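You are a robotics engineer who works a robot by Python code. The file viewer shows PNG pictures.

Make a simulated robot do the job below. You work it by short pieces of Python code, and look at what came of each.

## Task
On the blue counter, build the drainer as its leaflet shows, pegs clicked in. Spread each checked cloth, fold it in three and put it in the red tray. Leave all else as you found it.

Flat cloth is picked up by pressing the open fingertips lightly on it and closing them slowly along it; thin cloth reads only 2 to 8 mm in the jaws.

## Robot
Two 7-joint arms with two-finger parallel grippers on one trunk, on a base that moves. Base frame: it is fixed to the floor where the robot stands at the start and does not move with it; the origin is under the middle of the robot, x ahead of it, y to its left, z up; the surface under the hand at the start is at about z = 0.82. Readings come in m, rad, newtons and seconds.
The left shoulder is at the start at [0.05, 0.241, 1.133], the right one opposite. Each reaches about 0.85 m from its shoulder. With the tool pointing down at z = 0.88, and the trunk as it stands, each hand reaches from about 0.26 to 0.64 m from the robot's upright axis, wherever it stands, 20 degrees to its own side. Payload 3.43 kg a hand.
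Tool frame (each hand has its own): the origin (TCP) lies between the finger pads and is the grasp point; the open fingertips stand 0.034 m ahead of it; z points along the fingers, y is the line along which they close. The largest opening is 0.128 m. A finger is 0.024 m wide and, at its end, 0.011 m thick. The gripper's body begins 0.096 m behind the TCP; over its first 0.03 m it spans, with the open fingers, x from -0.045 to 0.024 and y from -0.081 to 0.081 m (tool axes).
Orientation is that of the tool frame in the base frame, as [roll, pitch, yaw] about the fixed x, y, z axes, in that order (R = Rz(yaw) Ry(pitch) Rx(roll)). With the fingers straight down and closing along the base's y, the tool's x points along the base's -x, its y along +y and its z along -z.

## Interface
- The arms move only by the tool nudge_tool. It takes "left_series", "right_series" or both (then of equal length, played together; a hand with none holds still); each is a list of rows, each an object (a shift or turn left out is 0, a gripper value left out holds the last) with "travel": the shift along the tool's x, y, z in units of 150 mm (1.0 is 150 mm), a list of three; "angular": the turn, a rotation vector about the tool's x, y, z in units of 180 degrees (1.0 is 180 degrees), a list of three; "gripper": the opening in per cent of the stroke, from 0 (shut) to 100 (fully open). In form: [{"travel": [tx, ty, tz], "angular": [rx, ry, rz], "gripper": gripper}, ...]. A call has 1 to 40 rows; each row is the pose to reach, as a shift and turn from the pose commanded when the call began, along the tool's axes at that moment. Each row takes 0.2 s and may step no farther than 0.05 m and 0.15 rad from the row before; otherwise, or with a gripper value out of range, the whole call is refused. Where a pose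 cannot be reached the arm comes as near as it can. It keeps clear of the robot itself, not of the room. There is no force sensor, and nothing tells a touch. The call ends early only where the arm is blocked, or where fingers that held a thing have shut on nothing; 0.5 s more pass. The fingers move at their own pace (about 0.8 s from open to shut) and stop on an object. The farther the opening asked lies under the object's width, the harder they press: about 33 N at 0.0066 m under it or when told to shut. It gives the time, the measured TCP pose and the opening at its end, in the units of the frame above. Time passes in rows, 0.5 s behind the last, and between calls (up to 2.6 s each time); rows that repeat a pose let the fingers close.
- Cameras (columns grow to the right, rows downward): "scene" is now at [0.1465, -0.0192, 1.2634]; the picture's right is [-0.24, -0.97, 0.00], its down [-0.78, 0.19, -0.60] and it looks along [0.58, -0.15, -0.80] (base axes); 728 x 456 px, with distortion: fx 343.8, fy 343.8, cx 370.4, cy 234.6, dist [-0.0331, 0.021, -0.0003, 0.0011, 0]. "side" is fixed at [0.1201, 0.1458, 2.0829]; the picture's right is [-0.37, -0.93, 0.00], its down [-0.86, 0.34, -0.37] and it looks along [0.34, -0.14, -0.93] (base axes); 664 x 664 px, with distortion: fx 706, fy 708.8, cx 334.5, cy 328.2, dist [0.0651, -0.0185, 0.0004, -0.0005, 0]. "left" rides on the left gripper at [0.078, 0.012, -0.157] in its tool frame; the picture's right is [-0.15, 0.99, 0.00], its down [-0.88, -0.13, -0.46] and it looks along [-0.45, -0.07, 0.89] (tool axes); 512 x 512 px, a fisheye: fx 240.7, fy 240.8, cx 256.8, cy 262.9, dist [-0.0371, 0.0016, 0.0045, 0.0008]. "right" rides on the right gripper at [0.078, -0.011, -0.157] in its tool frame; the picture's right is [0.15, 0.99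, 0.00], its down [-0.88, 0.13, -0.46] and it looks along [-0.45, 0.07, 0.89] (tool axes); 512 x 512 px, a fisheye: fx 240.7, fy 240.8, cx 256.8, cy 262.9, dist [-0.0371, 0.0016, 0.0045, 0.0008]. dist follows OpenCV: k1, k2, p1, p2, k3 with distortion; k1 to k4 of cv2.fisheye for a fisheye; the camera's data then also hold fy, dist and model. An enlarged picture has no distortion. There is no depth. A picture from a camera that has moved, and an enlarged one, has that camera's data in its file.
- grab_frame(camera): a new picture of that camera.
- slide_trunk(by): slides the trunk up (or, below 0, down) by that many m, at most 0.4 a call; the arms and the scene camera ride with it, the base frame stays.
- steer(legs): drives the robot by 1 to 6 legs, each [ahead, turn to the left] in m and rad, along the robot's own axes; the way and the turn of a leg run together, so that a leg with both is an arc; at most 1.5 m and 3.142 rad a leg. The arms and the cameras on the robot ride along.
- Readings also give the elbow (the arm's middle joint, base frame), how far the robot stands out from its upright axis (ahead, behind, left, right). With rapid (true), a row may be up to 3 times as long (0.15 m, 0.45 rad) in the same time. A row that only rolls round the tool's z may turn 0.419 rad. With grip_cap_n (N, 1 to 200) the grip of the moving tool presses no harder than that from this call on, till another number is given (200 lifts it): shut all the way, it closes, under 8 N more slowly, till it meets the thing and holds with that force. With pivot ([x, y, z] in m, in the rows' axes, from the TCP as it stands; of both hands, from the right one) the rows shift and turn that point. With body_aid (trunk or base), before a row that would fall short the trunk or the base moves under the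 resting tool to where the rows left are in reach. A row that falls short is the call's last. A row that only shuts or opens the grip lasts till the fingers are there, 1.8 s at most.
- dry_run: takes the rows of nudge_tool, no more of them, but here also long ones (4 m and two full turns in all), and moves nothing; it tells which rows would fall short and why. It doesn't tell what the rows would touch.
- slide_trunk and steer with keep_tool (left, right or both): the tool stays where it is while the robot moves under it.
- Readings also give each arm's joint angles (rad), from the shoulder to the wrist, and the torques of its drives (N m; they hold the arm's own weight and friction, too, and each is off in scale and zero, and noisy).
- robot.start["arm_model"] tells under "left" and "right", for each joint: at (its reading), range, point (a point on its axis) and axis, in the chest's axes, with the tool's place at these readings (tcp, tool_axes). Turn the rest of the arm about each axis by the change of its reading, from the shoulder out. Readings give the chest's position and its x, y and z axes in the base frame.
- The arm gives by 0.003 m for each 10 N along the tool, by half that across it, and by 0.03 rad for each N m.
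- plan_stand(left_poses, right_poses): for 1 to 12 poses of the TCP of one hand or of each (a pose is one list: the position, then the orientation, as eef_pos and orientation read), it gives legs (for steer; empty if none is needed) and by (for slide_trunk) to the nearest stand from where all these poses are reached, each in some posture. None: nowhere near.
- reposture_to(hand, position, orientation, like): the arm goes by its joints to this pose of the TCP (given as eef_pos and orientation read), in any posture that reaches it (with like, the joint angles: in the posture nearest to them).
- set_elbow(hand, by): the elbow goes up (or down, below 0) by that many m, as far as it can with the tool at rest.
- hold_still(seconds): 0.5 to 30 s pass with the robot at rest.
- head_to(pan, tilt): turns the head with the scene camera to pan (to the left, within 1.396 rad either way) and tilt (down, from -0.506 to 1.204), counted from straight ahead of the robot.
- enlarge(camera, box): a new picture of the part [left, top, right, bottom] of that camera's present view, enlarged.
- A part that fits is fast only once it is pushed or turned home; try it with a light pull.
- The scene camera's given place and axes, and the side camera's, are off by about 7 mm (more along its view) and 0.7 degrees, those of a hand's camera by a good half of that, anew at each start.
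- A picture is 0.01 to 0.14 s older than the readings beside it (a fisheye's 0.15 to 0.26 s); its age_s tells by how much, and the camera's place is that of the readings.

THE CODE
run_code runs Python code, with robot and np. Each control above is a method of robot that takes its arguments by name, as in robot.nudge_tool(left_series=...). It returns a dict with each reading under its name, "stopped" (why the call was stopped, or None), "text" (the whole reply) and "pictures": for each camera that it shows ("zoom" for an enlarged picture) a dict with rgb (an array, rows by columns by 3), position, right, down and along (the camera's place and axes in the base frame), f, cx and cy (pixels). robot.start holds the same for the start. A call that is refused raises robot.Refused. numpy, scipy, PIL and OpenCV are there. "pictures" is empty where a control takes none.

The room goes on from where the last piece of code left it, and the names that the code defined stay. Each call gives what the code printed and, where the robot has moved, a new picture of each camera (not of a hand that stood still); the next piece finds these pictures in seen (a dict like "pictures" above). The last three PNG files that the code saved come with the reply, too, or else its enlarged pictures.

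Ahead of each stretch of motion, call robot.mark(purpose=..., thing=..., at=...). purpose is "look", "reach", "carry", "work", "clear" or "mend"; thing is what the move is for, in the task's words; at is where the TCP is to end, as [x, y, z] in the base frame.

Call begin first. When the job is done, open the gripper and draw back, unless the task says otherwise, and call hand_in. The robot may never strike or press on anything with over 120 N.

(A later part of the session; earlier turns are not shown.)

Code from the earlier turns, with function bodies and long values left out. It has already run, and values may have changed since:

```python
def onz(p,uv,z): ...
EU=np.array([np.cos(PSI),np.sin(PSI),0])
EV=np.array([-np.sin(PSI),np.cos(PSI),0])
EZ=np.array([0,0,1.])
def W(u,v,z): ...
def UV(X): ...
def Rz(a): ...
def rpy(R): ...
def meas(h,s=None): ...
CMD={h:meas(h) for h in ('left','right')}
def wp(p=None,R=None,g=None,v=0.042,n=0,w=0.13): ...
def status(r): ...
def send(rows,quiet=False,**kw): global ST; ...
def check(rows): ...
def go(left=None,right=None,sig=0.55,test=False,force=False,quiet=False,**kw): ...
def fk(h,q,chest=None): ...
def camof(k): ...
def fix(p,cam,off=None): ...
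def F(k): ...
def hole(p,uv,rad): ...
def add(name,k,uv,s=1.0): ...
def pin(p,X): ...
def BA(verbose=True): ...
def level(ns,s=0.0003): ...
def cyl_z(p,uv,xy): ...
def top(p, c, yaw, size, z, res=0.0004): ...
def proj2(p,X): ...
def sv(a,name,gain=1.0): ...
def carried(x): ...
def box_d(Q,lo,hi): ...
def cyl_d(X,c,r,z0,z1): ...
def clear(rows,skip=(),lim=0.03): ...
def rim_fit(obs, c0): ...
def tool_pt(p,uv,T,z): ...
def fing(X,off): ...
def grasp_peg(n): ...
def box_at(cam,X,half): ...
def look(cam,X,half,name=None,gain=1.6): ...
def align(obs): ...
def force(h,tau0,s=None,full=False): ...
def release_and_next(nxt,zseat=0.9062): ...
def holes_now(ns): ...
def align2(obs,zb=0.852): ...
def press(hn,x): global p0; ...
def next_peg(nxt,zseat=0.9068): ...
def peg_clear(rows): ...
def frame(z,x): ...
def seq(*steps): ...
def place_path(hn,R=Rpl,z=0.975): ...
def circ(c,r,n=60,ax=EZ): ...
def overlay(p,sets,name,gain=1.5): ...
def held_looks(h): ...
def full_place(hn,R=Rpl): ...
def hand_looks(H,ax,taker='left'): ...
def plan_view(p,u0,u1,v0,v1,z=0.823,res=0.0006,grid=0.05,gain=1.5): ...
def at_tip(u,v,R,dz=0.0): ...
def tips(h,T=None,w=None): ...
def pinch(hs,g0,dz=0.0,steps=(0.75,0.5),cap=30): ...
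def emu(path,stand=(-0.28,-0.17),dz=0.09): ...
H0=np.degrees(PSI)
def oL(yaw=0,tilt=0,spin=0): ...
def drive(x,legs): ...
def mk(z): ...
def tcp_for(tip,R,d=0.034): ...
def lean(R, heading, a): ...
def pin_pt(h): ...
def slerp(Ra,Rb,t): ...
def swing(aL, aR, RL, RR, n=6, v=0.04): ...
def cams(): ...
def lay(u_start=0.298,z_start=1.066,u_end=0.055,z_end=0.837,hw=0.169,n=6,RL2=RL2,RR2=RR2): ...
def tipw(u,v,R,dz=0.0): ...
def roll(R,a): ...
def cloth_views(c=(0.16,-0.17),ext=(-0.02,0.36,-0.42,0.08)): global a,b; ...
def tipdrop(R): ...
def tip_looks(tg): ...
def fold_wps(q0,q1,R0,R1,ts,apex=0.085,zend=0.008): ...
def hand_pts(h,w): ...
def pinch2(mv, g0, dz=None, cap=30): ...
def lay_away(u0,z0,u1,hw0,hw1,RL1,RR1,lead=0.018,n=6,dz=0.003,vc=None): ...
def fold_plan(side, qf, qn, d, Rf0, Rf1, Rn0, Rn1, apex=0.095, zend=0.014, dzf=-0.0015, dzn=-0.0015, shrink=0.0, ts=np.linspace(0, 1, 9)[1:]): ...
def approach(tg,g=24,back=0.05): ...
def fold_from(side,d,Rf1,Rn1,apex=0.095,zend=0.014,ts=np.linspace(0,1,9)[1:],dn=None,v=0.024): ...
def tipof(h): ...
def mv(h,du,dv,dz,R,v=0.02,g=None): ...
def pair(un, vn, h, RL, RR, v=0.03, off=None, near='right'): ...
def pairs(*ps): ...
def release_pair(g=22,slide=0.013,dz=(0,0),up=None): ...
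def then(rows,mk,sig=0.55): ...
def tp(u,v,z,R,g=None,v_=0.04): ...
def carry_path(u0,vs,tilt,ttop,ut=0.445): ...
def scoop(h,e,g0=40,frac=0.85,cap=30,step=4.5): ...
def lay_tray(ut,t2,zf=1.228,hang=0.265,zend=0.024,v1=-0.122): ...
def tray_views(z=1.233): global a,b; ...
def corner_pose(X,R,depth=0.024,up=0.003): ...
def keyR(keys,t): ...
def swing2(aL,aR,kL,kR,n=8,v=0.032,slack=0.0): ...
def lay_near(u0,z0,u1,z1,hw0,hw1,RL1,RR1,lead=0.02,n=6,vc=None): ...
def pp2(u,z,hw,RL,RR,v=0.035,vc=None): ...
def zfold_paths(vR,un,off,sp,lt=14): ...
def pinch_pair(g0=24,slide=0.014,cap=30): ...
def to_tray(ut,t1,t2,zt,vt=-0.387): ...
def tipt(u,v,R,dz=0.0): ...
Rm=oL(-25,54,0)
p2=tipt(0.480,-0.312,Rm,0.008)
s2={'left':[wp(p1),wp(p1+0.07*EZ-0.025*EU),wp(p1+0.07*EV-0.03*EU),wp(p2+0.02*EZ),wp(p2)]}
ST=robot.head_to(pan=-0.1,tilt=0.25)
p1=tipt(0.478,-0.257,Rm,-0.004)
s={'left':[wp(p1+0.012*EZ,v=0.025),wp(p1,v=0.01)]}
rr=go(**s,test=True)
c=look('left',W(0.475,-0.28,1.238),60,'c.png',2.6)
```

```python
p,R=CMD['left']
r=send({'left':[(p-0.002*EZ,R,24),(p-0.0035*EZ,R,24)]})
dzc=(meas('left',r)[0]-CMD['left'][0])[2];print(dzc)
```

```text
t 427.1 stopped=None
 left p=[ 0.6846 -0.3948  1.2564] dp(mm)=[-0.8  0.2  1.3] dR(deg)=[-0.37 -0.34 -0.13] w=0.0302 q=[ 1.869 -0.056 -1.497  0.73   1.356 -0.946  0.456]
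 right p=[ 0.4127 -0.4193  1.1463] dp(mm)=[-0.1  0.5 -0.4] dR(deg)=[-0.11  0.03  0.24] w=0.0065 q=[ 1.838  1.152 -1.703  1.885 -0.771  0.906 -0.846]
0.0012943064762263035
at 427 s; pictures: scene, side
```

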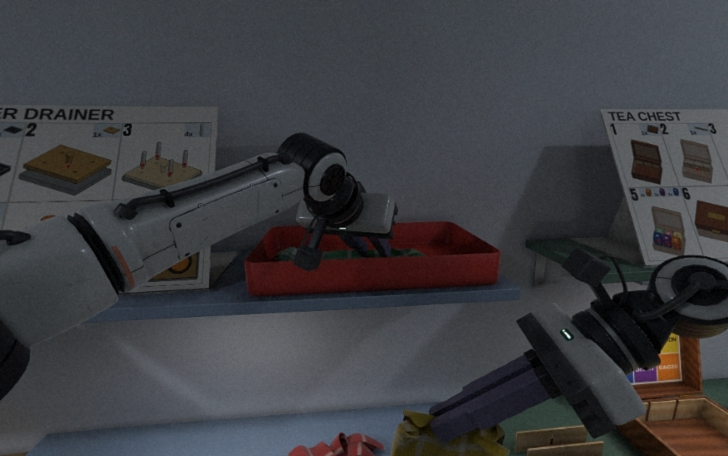

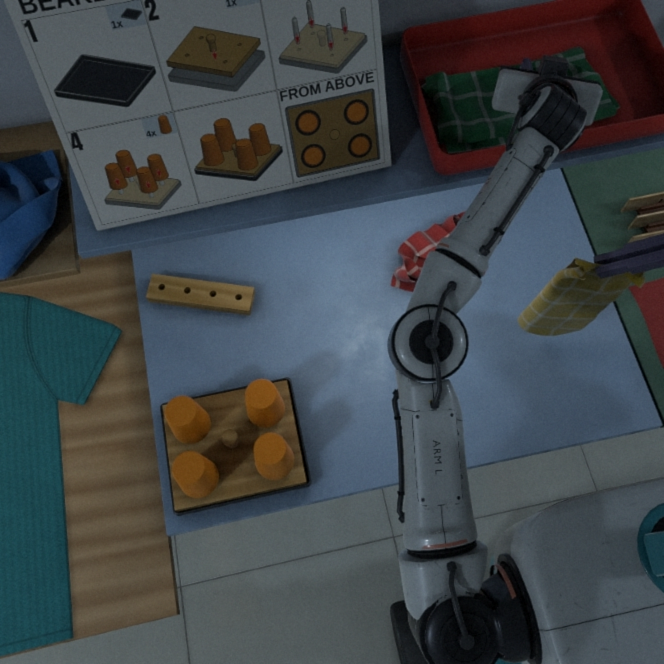

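```python
def pinch_one(h,e,g0=24,slide=0.012,cap=30):
    p,R=CMD[h];q=lambda k:p+slide*k*e
    return send({h:[(q(0.2),R,g0-4),(q(0.45),R,g0-8),(q(0.7),R,g0-12),(q(0.9),R,0),(q(1.0),R,0),(q(1.0),R,0),(q(1.0),R,0)]},grip_cap_n=cap)
r=pinch_one('left',Rz(H0+65)[:,0],slide=0.008)
tP=UV(tipof('left'));print(tP)
if r['left_gripper_width']>0.001:
    s={'left':[tp(tP[0]-0.006,tP[1]+0.002,tP[2]+0.035,Rm,v_=0.018),tp(tP[0]-0.028,tP[1]+0.008,tP[2]+0.068,Rm,v_=0.018)]}
    r=go(**s)
c=look('left',W(0.46,-0.28,1.265),90,'c.png',2.6);a=look('scene',W(0.46,-0.28,1.27),65,'a.png',2.2)
```

```text
t 428.7 stopped=None
 left p=[ 0.6889 -0.3888  1.2567] dp(mm)=[-1.  -0.4  1.6] dR(deg)=[ 0.03 -0.47 -0.13] w=0.0019 q=[ 1.866 -0.051 -1.492  0.719  1.36  -0.949  0.429]
 right p=[ 0.4126 -0.4193  1.1464] dp(mm)=[-0.2  0.5 -0.3] dR(deg)=[-0.11  0.03  0.24] w=0.0065 q=[ 1.838  1.152 -1.703  1.885 -0.771  0.906 -0.846]
[ 0.4856 -0.2517  1.2375]
t 430.2 stopped=None
 left p=[ 0.6633 -0.3765  1.3226] dp(mm)=[-0.2 -0.4 -0.5] dR(deg)=[ 0.13 -0.2  -0.17] w=0.0019 q=[ 1.972 -0.026 -1.421  0.749  1.388 -1.079  0.421]
 right p=[ 0.413  -0.4194  1.1461] dp(mm)=[ 0.2  0.4 -0.6] dR(deg)=[-0.11  0.03  0.24] w=0.0065 q=[ 1.838  1.152 -1.703  1.885 -0.771  0.906 -0.846]
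at 431 s; pictures: scene, left, side, c.png, a.png
```

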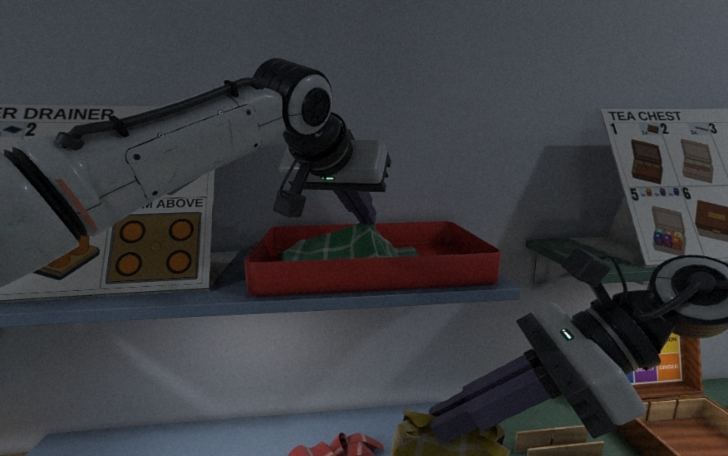

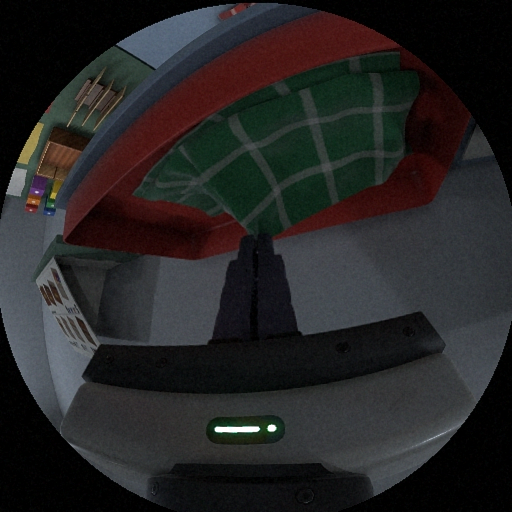

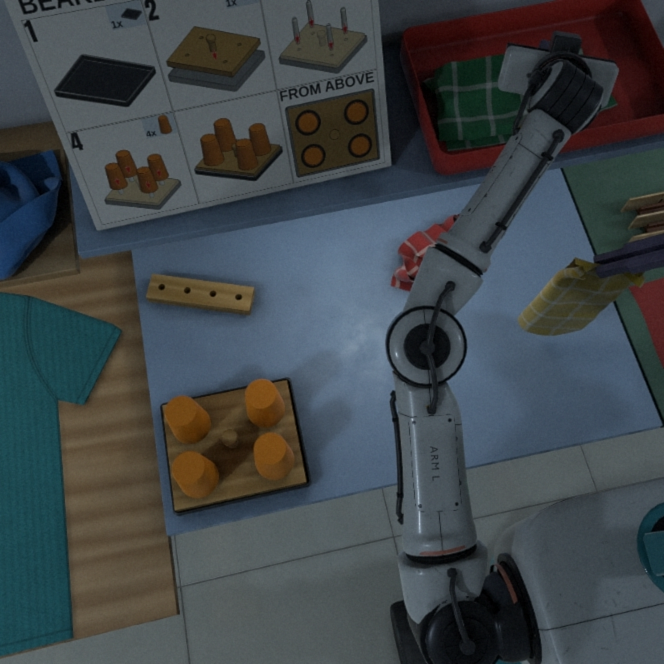

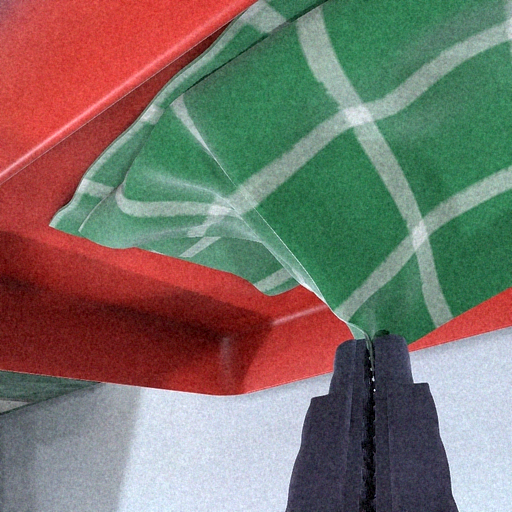

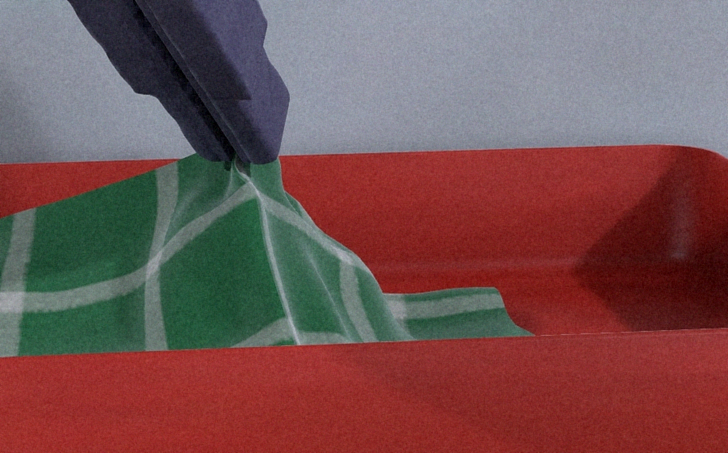

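```python
s={'left':[tp(0.455,-0.238,1.316,Rm,v_=0.014),tp(0.452,-0.198,1.297,Rm,v_=0.014),tp(0.452,-0.165,1.266,Rm,v_=0.014)]}
rr=go(**s,test=True);clear(rr,lim=0.04)
r=go(**s,sig=0.4)
c=look('left',W(0.46,-0.24,1.25),100,'c.png',2.6);a=look('scene',W(0.46,-0.23,1.26),70,'a.png',2.2);b=look('side',W(0.46,-0.25,1.24),80,'b.png',1.9)
```

```text
10 rows: every row is in reach
clearance: {'l:shelf': (0.031, 9), 'l:leaflet': (0.019, 9)}
t 432.8 stopped=None
 left p=[ 0.6701 -0.2977  1.2832] dp(mm)=[-0.2 -0.2 -0.4] dR(deg)=[ 0.13 -0.2  -0.17] w=0.0019 q=[ 1.902  0.284 -1.456  1.133  1.349 -1.042  0.508]
 right p=[ 0.413  -0.4195  1.1461] dp(mm)=[ 0.2  0.3 -0.6] dR(deg)=[-0.11  0.03  0.24] w=0.0065 q=[ 1.836  1.154 -1.705  1.887 -0.771  0.904 -0.848]
at 433 s; pictures: scene, left, side, c.png, a.png, b.png
```

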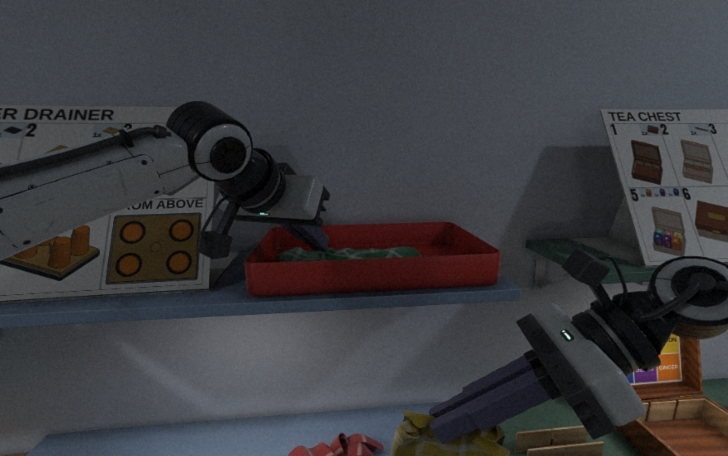

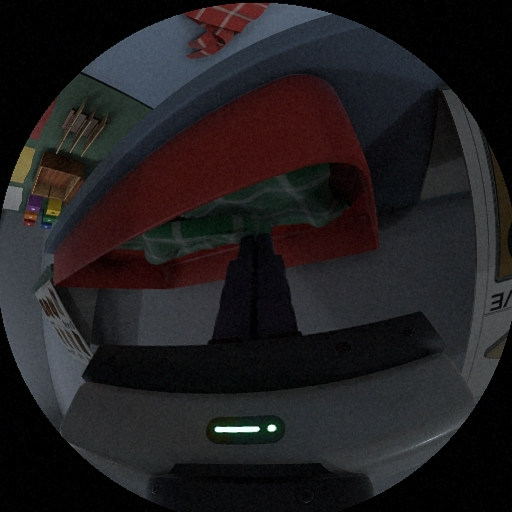

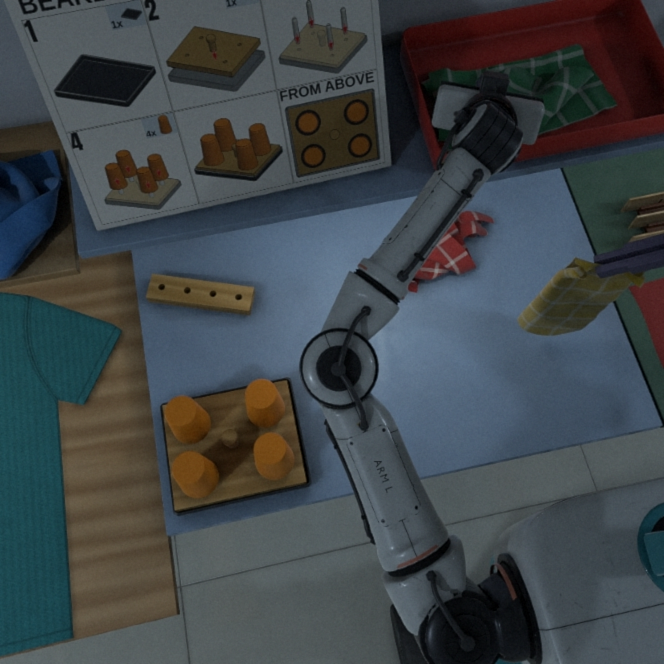

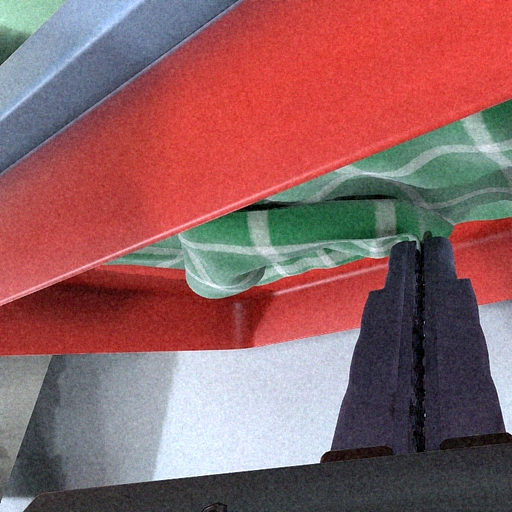

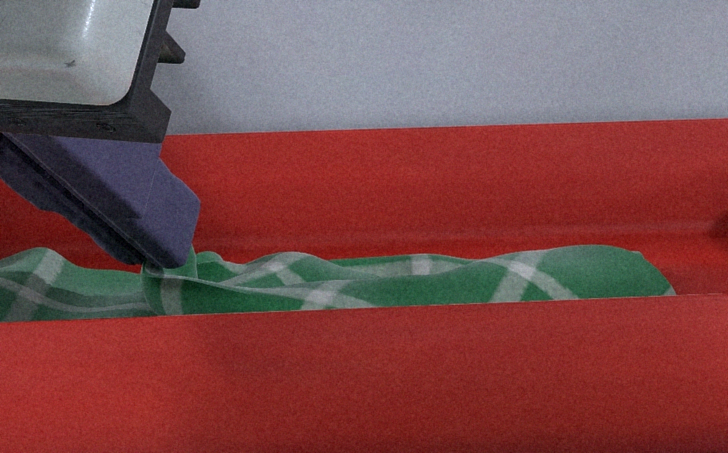

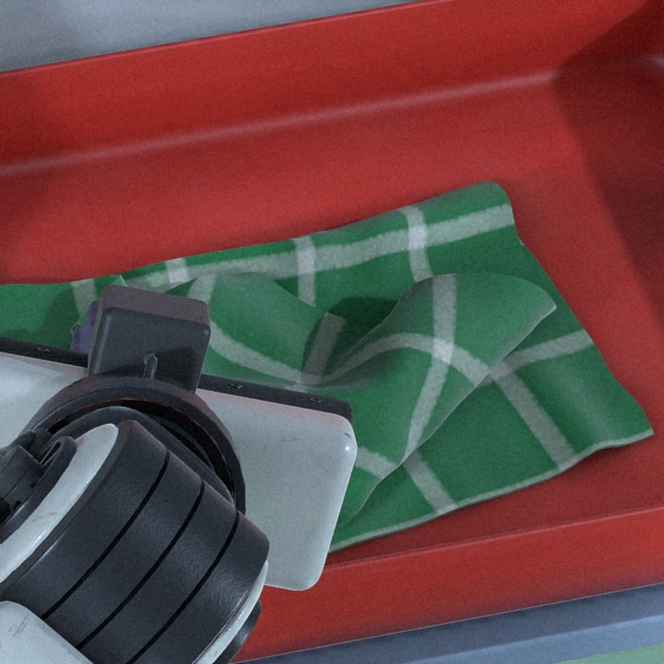

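```python
a=look('scene',W(0.47,-0.21,1.245),35,'a.png',2.3);b=look('side',W(0.475,-0.215,1.24),36,'b.png',2.1)
```

```text
at 433 s; pictures: a.png, b.png
```

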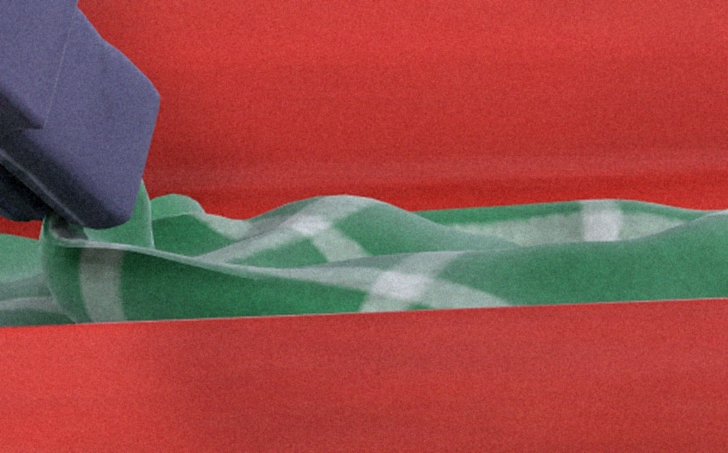

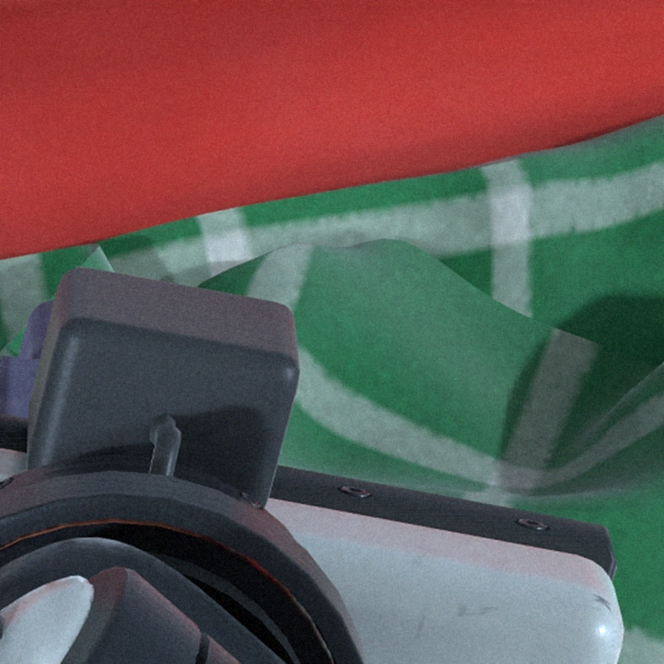

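```python
s={'left':[tp(0.435,-0.16,1.36,oL(-25,57,0),v_=0.03),tp(0.37,-0.14,1.50,oL(-28,62,0),v_=0.035),tp(0.26,-0.06,1.54,oL(-45,60,0),v_=0.035),tp(0.19,0.03,1.45,oL(-65,50,0),v_=0.035),tp(0.19,0.05,1.28,oL(-75,38,0),v_=0.035)]}
rr=go(**s,test=True,sig=0.8);clear(rr,lim=0.05)
robot.mark(purpose='mend',thing='green checked cloth',at=list(map(float,s['left'][-1]['p'])))
r=go(**s,sig=0.8)
b=look('side',W(0.45,-0.24,1.25),150);sv(plan_view(b,0.30,0.60,-0.46,-0.02,z=1.273),'a.png')
```

```text
23 rows: every row is in reach
clearance: {'l:shelf': (0.037, 0), 'l:leaflet': (0.019, 0), 'l:rimF': (0.047, 0)}
t 437.8 stopped=None
 left p=[ 0.4632 -0.0398  1.3023] dp(mm)=[-0.4 -0.7 -1.3] dR(deg)=[ 0.04 -0.25  0.05] w=0.0019 q=[ 1.838  0.977 -1.047  1.492  2.117 -1.765 -0.506]
 right p=[ 0.413  -0.4194  1.1462] dp(mm)=[ 0.2  0.4 -0.5] dR(deg)=[-0.11  0.03  0.24] w=0.0065 q=[ 1.838  1.152 -1.703  1.885 -0.771  0.906 -0.848]
at 439 s; pictures: scene, left, side, a.png
```

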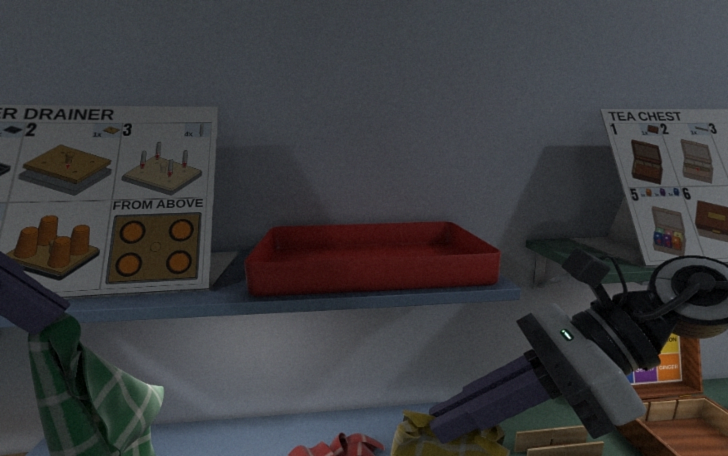

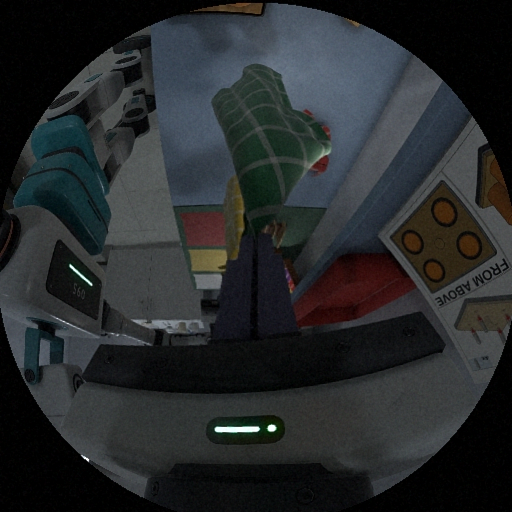

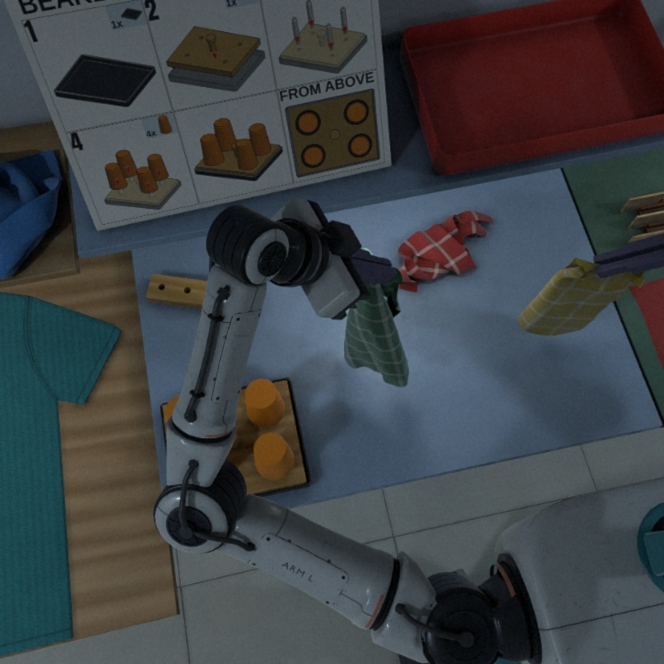

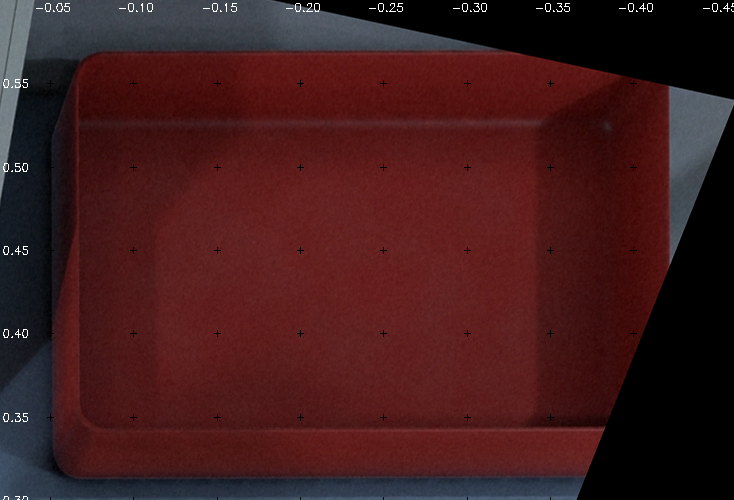

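```python
s=to_tray(0.44,59,56,1.486)
rr=go(**s,test=True,sig=0.7);clear(rr,lim=0.08)
robot.mark(purpose='carry',thing='folded yellow checked cloth to the red tray',at=list(map(float,s['right'][-1]['p'])))
r=go(**s,sig=0.7)
a=look('scene',W(0.45,-0.36,1.36),150,'a.png',1.7);b=look('side',W(0.45,-0.36,1.3),90,'b.png',1.6)
```

```text
23 rows: every row is in reach
clearance: {'r:shelf': (0.074, 0)}
t 447.4 stopped=None
 left p=[ 0.463  -0.0397  1.3026] dp(mm)=[-0.6 -0.6 -1. ] dR(deg)=[ 0.03 -0.16 -0.02] w=0.0019 q=[ 1.838  0.979 -1.047  1.494  2.117 -1.765 -0.506]
 right p=[ 0.6193 -0.5245  1.502 ] dp(mm)=[ 0.2 -0.  -0.8] dR(deg)=[ 0.16 -0.12  0.03] w=0.0061 q=[ 2.386  0.182 -1.85   0.478 -1.368  1.286  0.295]
at 448 s; pictures: scene, right, side, a.png, b.png
```

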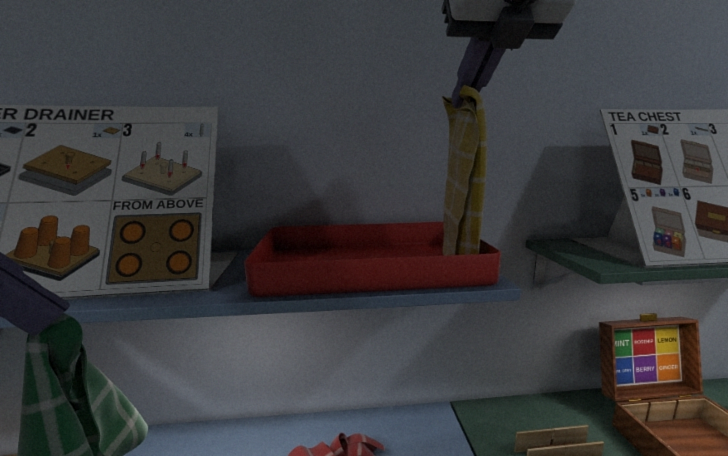

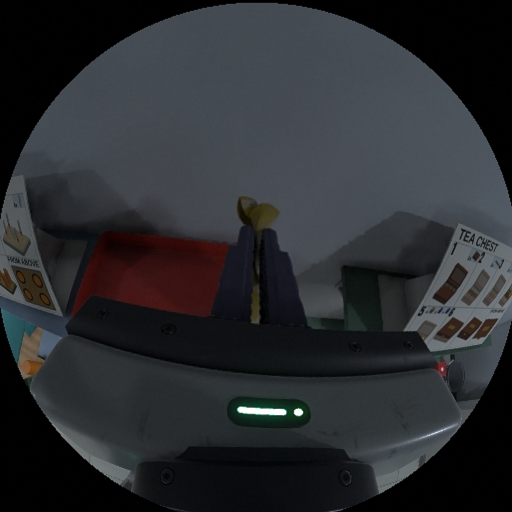

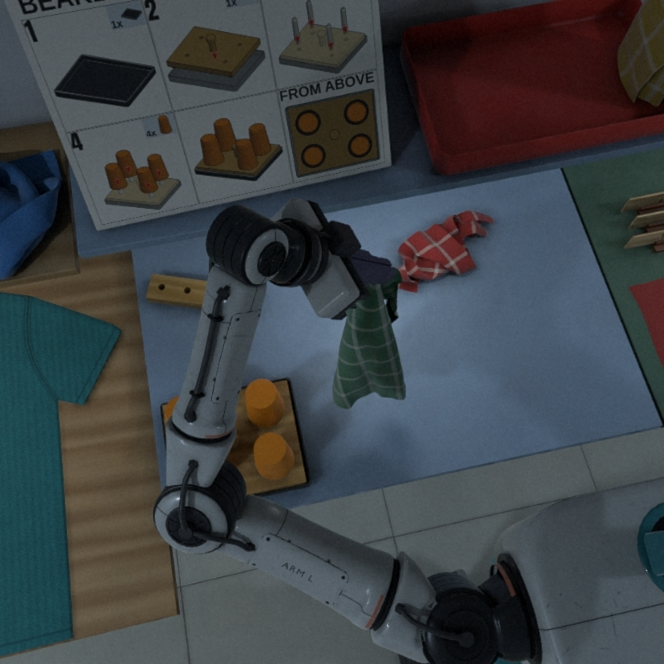

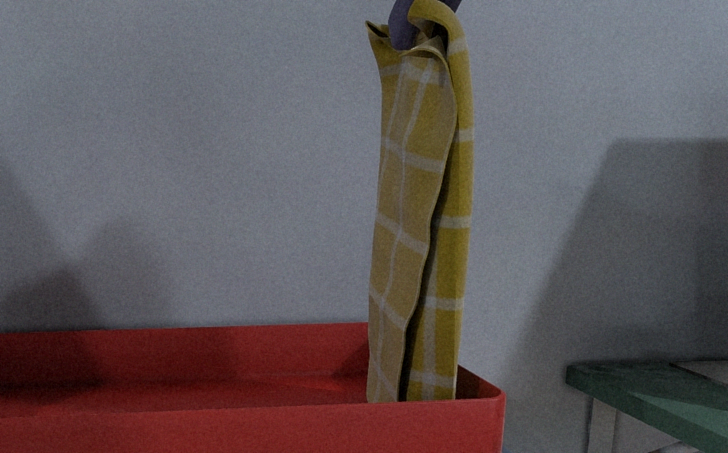

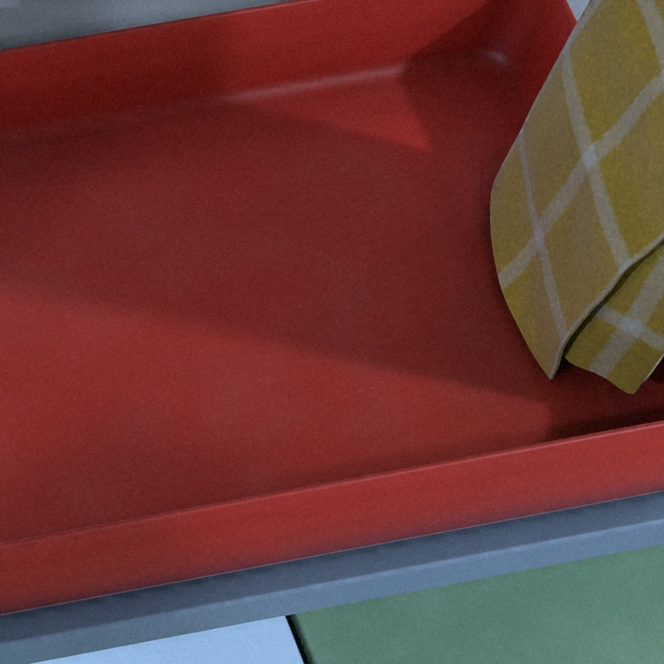

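```python
print(status(ST))
for z in (1.225,1.235): print(UV(onz(b,(555,378),z)),UV(onz(b,(635,393),z)))
def lay_tray(ut0,ut,z0,zend,v0_=-0.387,v1=-0.135):
    return {'right':[tp(ut0+0.003,v0_+0.035,z0-0.018,oL(0,56,180),v_=0.02),tp((ut0+ut)/2+0.004,(v0_+v1)/2+0.018,(z0+zend)/2+0.002,oL(0,55,180),v_=0.026),tp(ut,v1,zend,oL(0,53,180),v_=0.024)]}
s=lay_tray(0.44,0.457,1.486,1.247)
rr=go(**s,test=True);clear(rr,lim=0.08)
robot.mark(purpose='carry',thing='folded yellow checked cloth into the red tray',at=list(map(float,s['right'][-1]['p'])))
r=go(**s)
tray_views();look('right',W(0.46,-0.22,1.235),130,'c.png',1.9)
```

```text
t 447.4 stopped=None
 left p=[ 0.463  -0.0397  1.3026] dp(mm)=[-0.6 -0.6 -1. ] dR(deg)=[ 0.03 -0.16 -0.02] w=0.0019 q=[ 1.838  0.979 -1.047  1.494  2.117 -1.765 -0.506]
 right p=[ 0.6193 -0.5245  1.502 ] dp(mm)=[ 0.2 -0.  -0.8] dR(deg)=[ 0.16 -0.12  0.03] w=0.0061 q=[ 2.386  0.182 -1.85   0.478 -1.368  1.286  0.295]
[ 0.4037 -0.3817  1.225 ] [ 0.3901 -0.4101  1.225 ]
[ 0.3968 -0.375   1.235 ] [ 0.3833 -0.403   1.235 ]
17 rows: every row is in reach
clearance: {'r:shelf': (0.012, 16), 'r:leaflet': (0.044, 16), 'r:rimF': (0.018, 16), 'r:rimL': (0.019, 16)}
t 452.0 stopped=None
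 left p=[ 0.463  -0.0397  1.3026] dp(mm)=[-0.6 -0.6 -1. ] dR(deg)=[ 0.04 -0.25  0.05] w=0.0019 q=[ 1.838  0.979 -1.047  1.494  2.117 -1.765 -0.506]
 right p=[ 0.6763 -0.278   1.264 ] dp(mm)=[-0.1  0.4 -1.1] dR(deg)=[-0.19  0.03  0.09] w=0.0063 q=[ 2.154 -0.145 -2.035  0.843 -1.567  1.047  1.066]
at 452 s; pictures: scene, right, side, a.png, b.png, c.png
```

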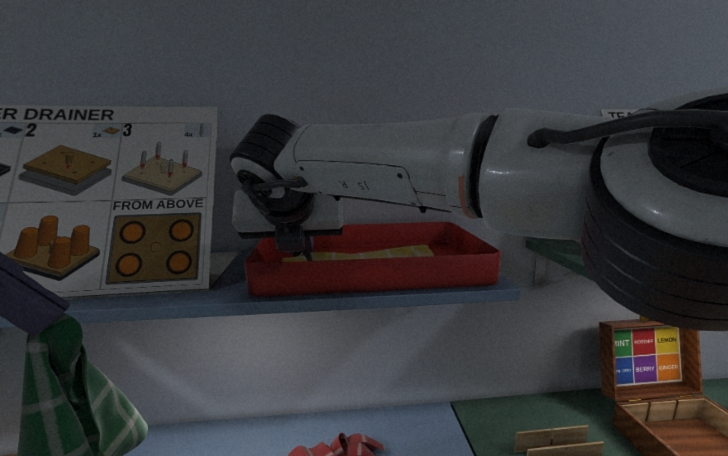

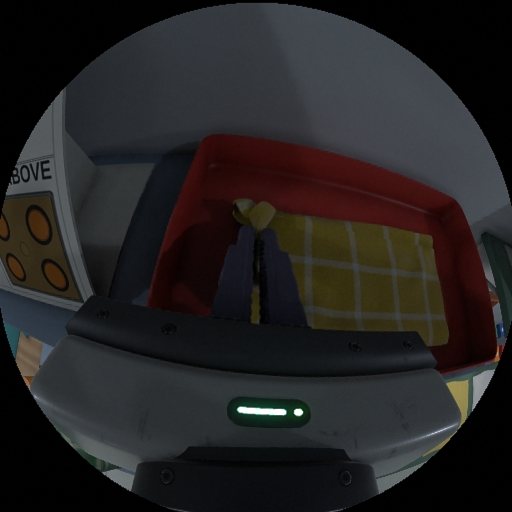

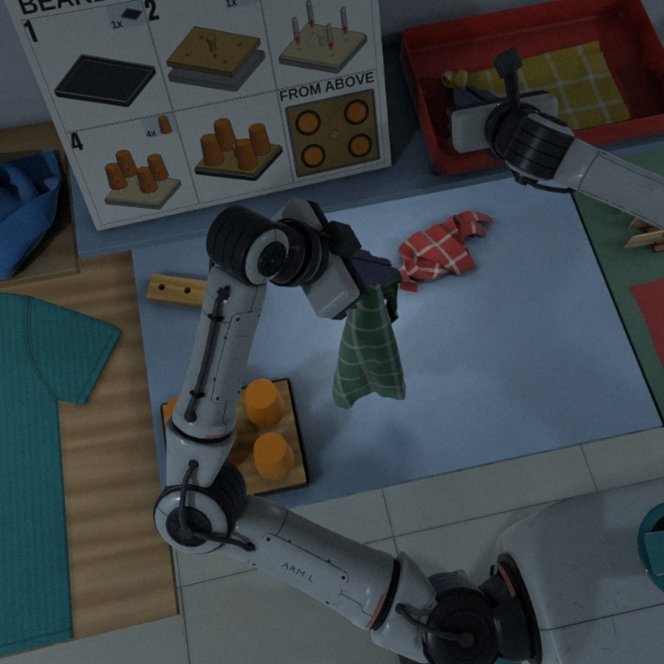

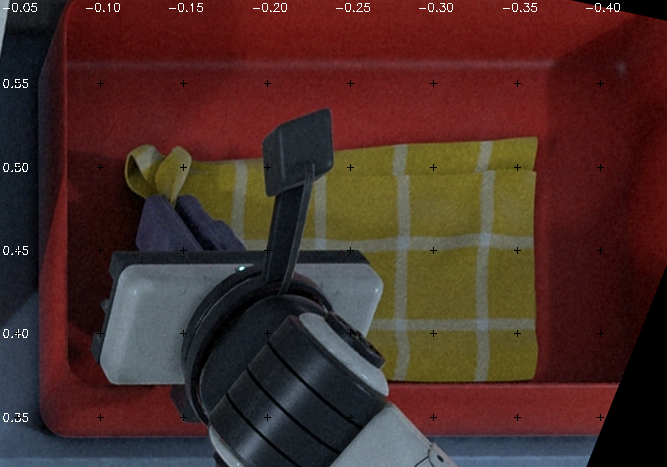

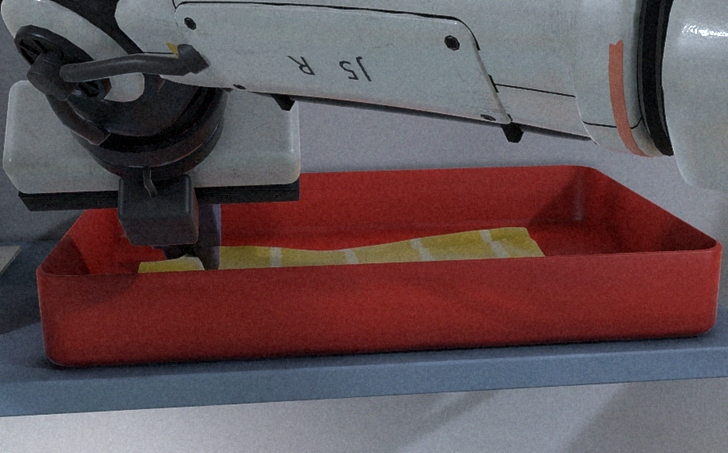

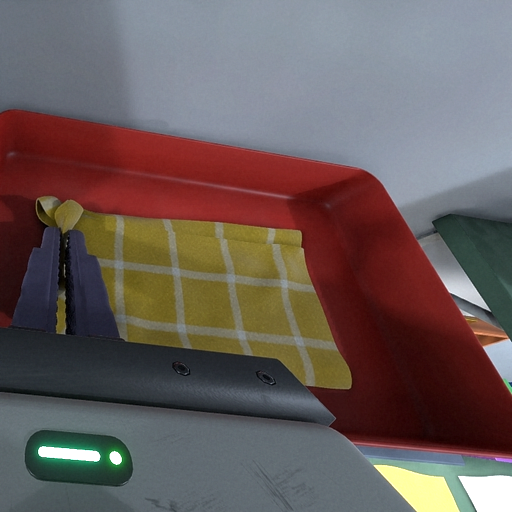

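```python
def tray_release(dz=0.004):
    p,R=CMD['right'];q=p-dz*EZ;t=UV(tipof('right'))
    rows={'right':[(q,R,0),(q,R,24),(q+0.007*EV,R,30),(q+0.012*EV+0.004*EZ,R,30)]}
    return then(rows,lambda:{'right':[tp(t[0]-0.006,t[1]+0.012,t[2]+0.04,oL(0,54,180),v_=0.025),tp(0.38,-0.20,1.345,oL(8,54,180))]})
allr=tray_release()
print(check(allr));clear(allr,lim=0.04)
robot.mark(purpose='clear',thing='folded yellow checked cloth',at=list(map(float,allr['right'][-1][0])))
r=send(allr)
c=look('right',W(0.45,-0.23,1.235),130,'b.png',1.9);sv(plan_view(c,0.34,0.56,-0.40,-0.05,z=1.234,gain=2.2),'c.png')
ST=robot.head_to(pan=0.25,tilt=0.80)
a=look('scene',W(0.18,0.05,1.06),210,'a.png',1.7)
```

```text
every row is in reach
clearance: {'r:shelf': (0.008, 0), 'r:leaflet': (0.032, 3), 'r:rimF': (0.016, 0), 'r:rimL': (0.016, 2)}
t 455.0 stopped=None
 left p=[ 0.4631 -0.0397  1.3025] dp(mm)=[-0.5 -0.6 -1.1] dR(deg)=[ 0.03 -0.16 -0.02] w=0.0019 q=[ 1.838  0.979 -1.047  1.494  2.117 -1.765 -0.506]
 right p=[ 0.589  -0.3338  1.362 ] dp(mm)=[-0.5  0.  -0.6] dR(deg)=[-0.02 -0.09  0.33] w=0.0382 q=[ 2.424  0.229 -1.937  1.3   -1.489  1.075  0.972]
at 456 s; pictures: scene, right, side, b.png, c.png, a.png
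```

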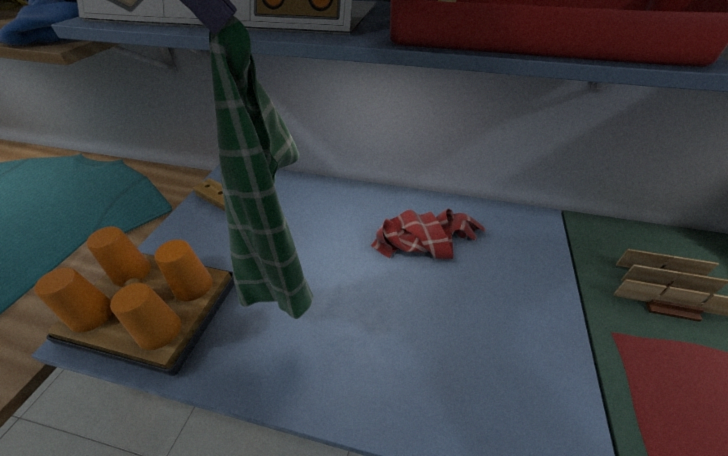

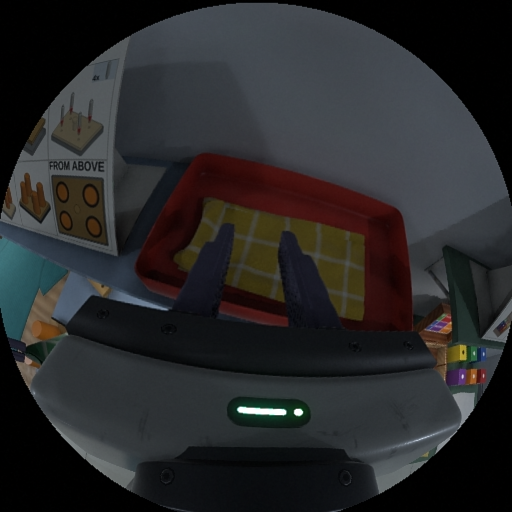

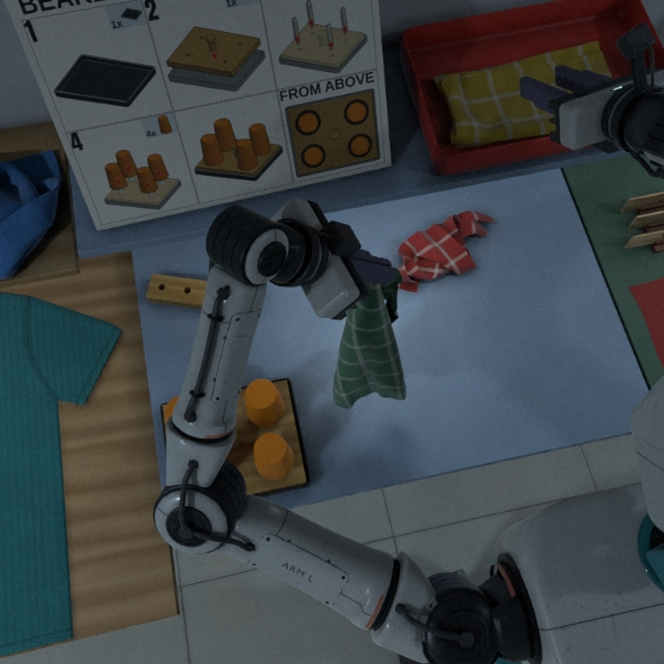

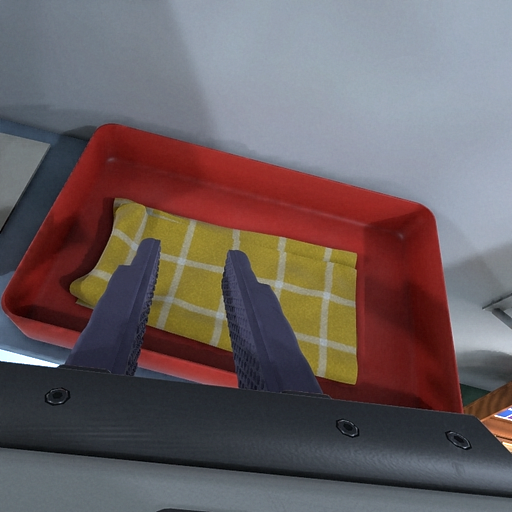

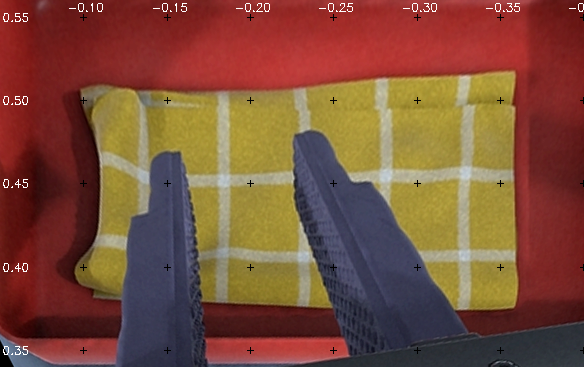

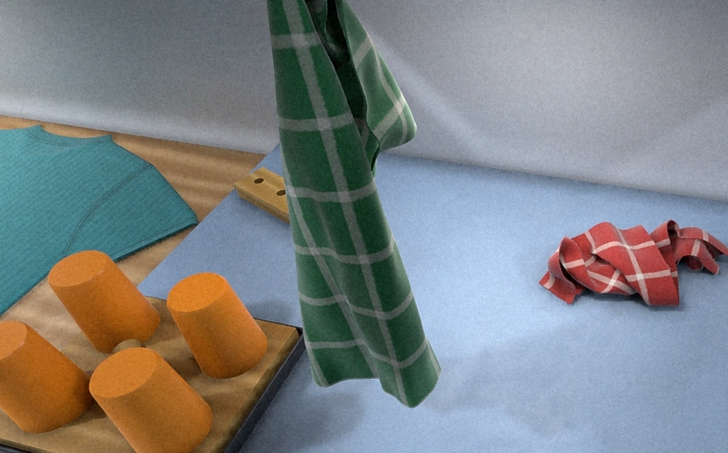

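```python
import time, inspect
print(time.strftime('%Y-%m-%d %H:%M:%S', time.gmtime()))
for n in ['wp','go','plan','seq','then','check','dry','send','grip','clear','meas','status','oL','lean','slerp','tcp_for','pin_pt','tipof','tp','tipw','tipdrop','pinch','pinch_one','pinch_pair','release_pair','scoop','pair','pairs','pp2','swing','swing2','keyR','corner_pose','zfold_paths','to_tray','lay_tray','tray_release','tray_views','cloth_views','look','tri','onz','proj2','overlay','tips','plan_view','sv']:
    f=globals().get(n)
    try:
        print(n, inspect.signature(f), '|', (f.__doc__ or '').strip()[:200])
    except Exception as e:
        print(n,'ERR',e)
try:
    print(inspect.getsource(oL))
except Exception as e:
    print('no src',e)
status()
```

```text
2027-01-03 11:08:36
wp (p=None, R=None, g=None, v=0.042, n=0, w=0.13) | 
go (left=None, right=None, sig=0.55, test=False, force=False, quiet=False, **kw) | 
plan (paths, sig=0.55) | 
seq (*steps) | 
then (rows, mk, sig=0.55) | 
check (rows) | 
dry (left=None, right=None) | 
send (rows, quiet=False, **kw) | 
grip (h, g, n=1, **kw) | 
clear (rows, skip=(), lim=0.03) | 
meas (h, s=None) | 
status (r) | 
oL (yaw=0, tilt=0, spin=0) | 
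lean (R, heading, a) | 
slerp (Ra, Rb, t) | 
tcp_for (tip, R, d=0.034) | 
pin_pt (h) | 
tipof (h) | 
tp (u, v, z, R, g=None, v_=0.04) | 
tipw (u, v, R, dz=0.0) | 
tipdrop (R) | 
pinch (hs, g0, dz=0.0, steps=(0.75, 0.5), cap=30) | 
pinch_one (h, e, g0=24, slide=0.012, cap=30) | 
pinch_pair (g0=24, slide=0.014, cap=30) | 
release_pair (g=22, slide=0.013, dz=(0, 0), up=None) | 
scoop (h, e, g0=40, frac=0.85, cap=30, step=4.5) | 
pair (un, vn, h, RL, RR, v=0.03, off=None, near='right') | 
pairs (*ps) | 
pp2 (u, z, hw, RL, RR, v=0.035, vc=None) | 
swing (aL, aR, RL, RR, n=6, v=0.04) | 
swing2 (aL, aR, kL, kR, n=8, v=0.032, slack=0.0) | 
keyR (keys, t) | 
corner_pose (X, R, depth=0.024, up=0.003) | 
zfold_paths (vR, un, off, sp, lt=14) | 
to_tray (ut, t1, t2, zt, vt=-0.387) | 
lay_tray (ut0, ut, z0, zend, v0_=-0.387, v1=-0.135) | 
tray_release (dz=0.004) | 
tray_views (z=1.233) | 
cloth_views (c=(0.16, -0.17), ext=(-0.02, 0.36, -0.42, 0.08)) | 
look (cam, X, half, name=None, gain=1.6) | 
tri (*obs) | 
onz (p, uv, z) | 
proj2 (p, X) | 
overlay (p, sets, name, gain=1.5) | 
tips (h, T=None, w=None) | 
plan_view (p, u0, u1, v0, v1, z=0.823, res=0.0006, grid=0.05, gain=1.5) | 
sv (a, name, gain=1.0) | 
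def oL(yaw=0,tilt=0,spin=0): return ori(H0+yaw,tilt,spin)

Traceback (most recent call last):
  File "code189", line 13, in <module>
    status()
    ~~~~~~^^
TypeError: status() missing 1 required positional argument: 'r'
at 456 s; pictures: none, as the robot has not moved
```

```python
from PIL import Image
P={}
for c in ['scene','side','left','right']:
    r=robot.grab_frame(camera=c); P[c]=r['pictures'][c]
print(r['text'][:1500])
sv(P['scene']['rgb'],'a_scene.png',1.4) if False else None
Image.fromarray(P['scene']['rgb']).resize((1456,912),Image.LANCZOS).save('a_scene.png')
Image.fromarray(P['side']['rgb']).resize((996,996),Image.LANCZOS).save('a_side.png')
Image.fromarray(np.hstack([P['left']['rgb'],P['right']['rgb']])).save('a_hands.png')
```

```text
taken
at 456 s; pictures: a_scene.png, a_side.png, a_hands.png
```

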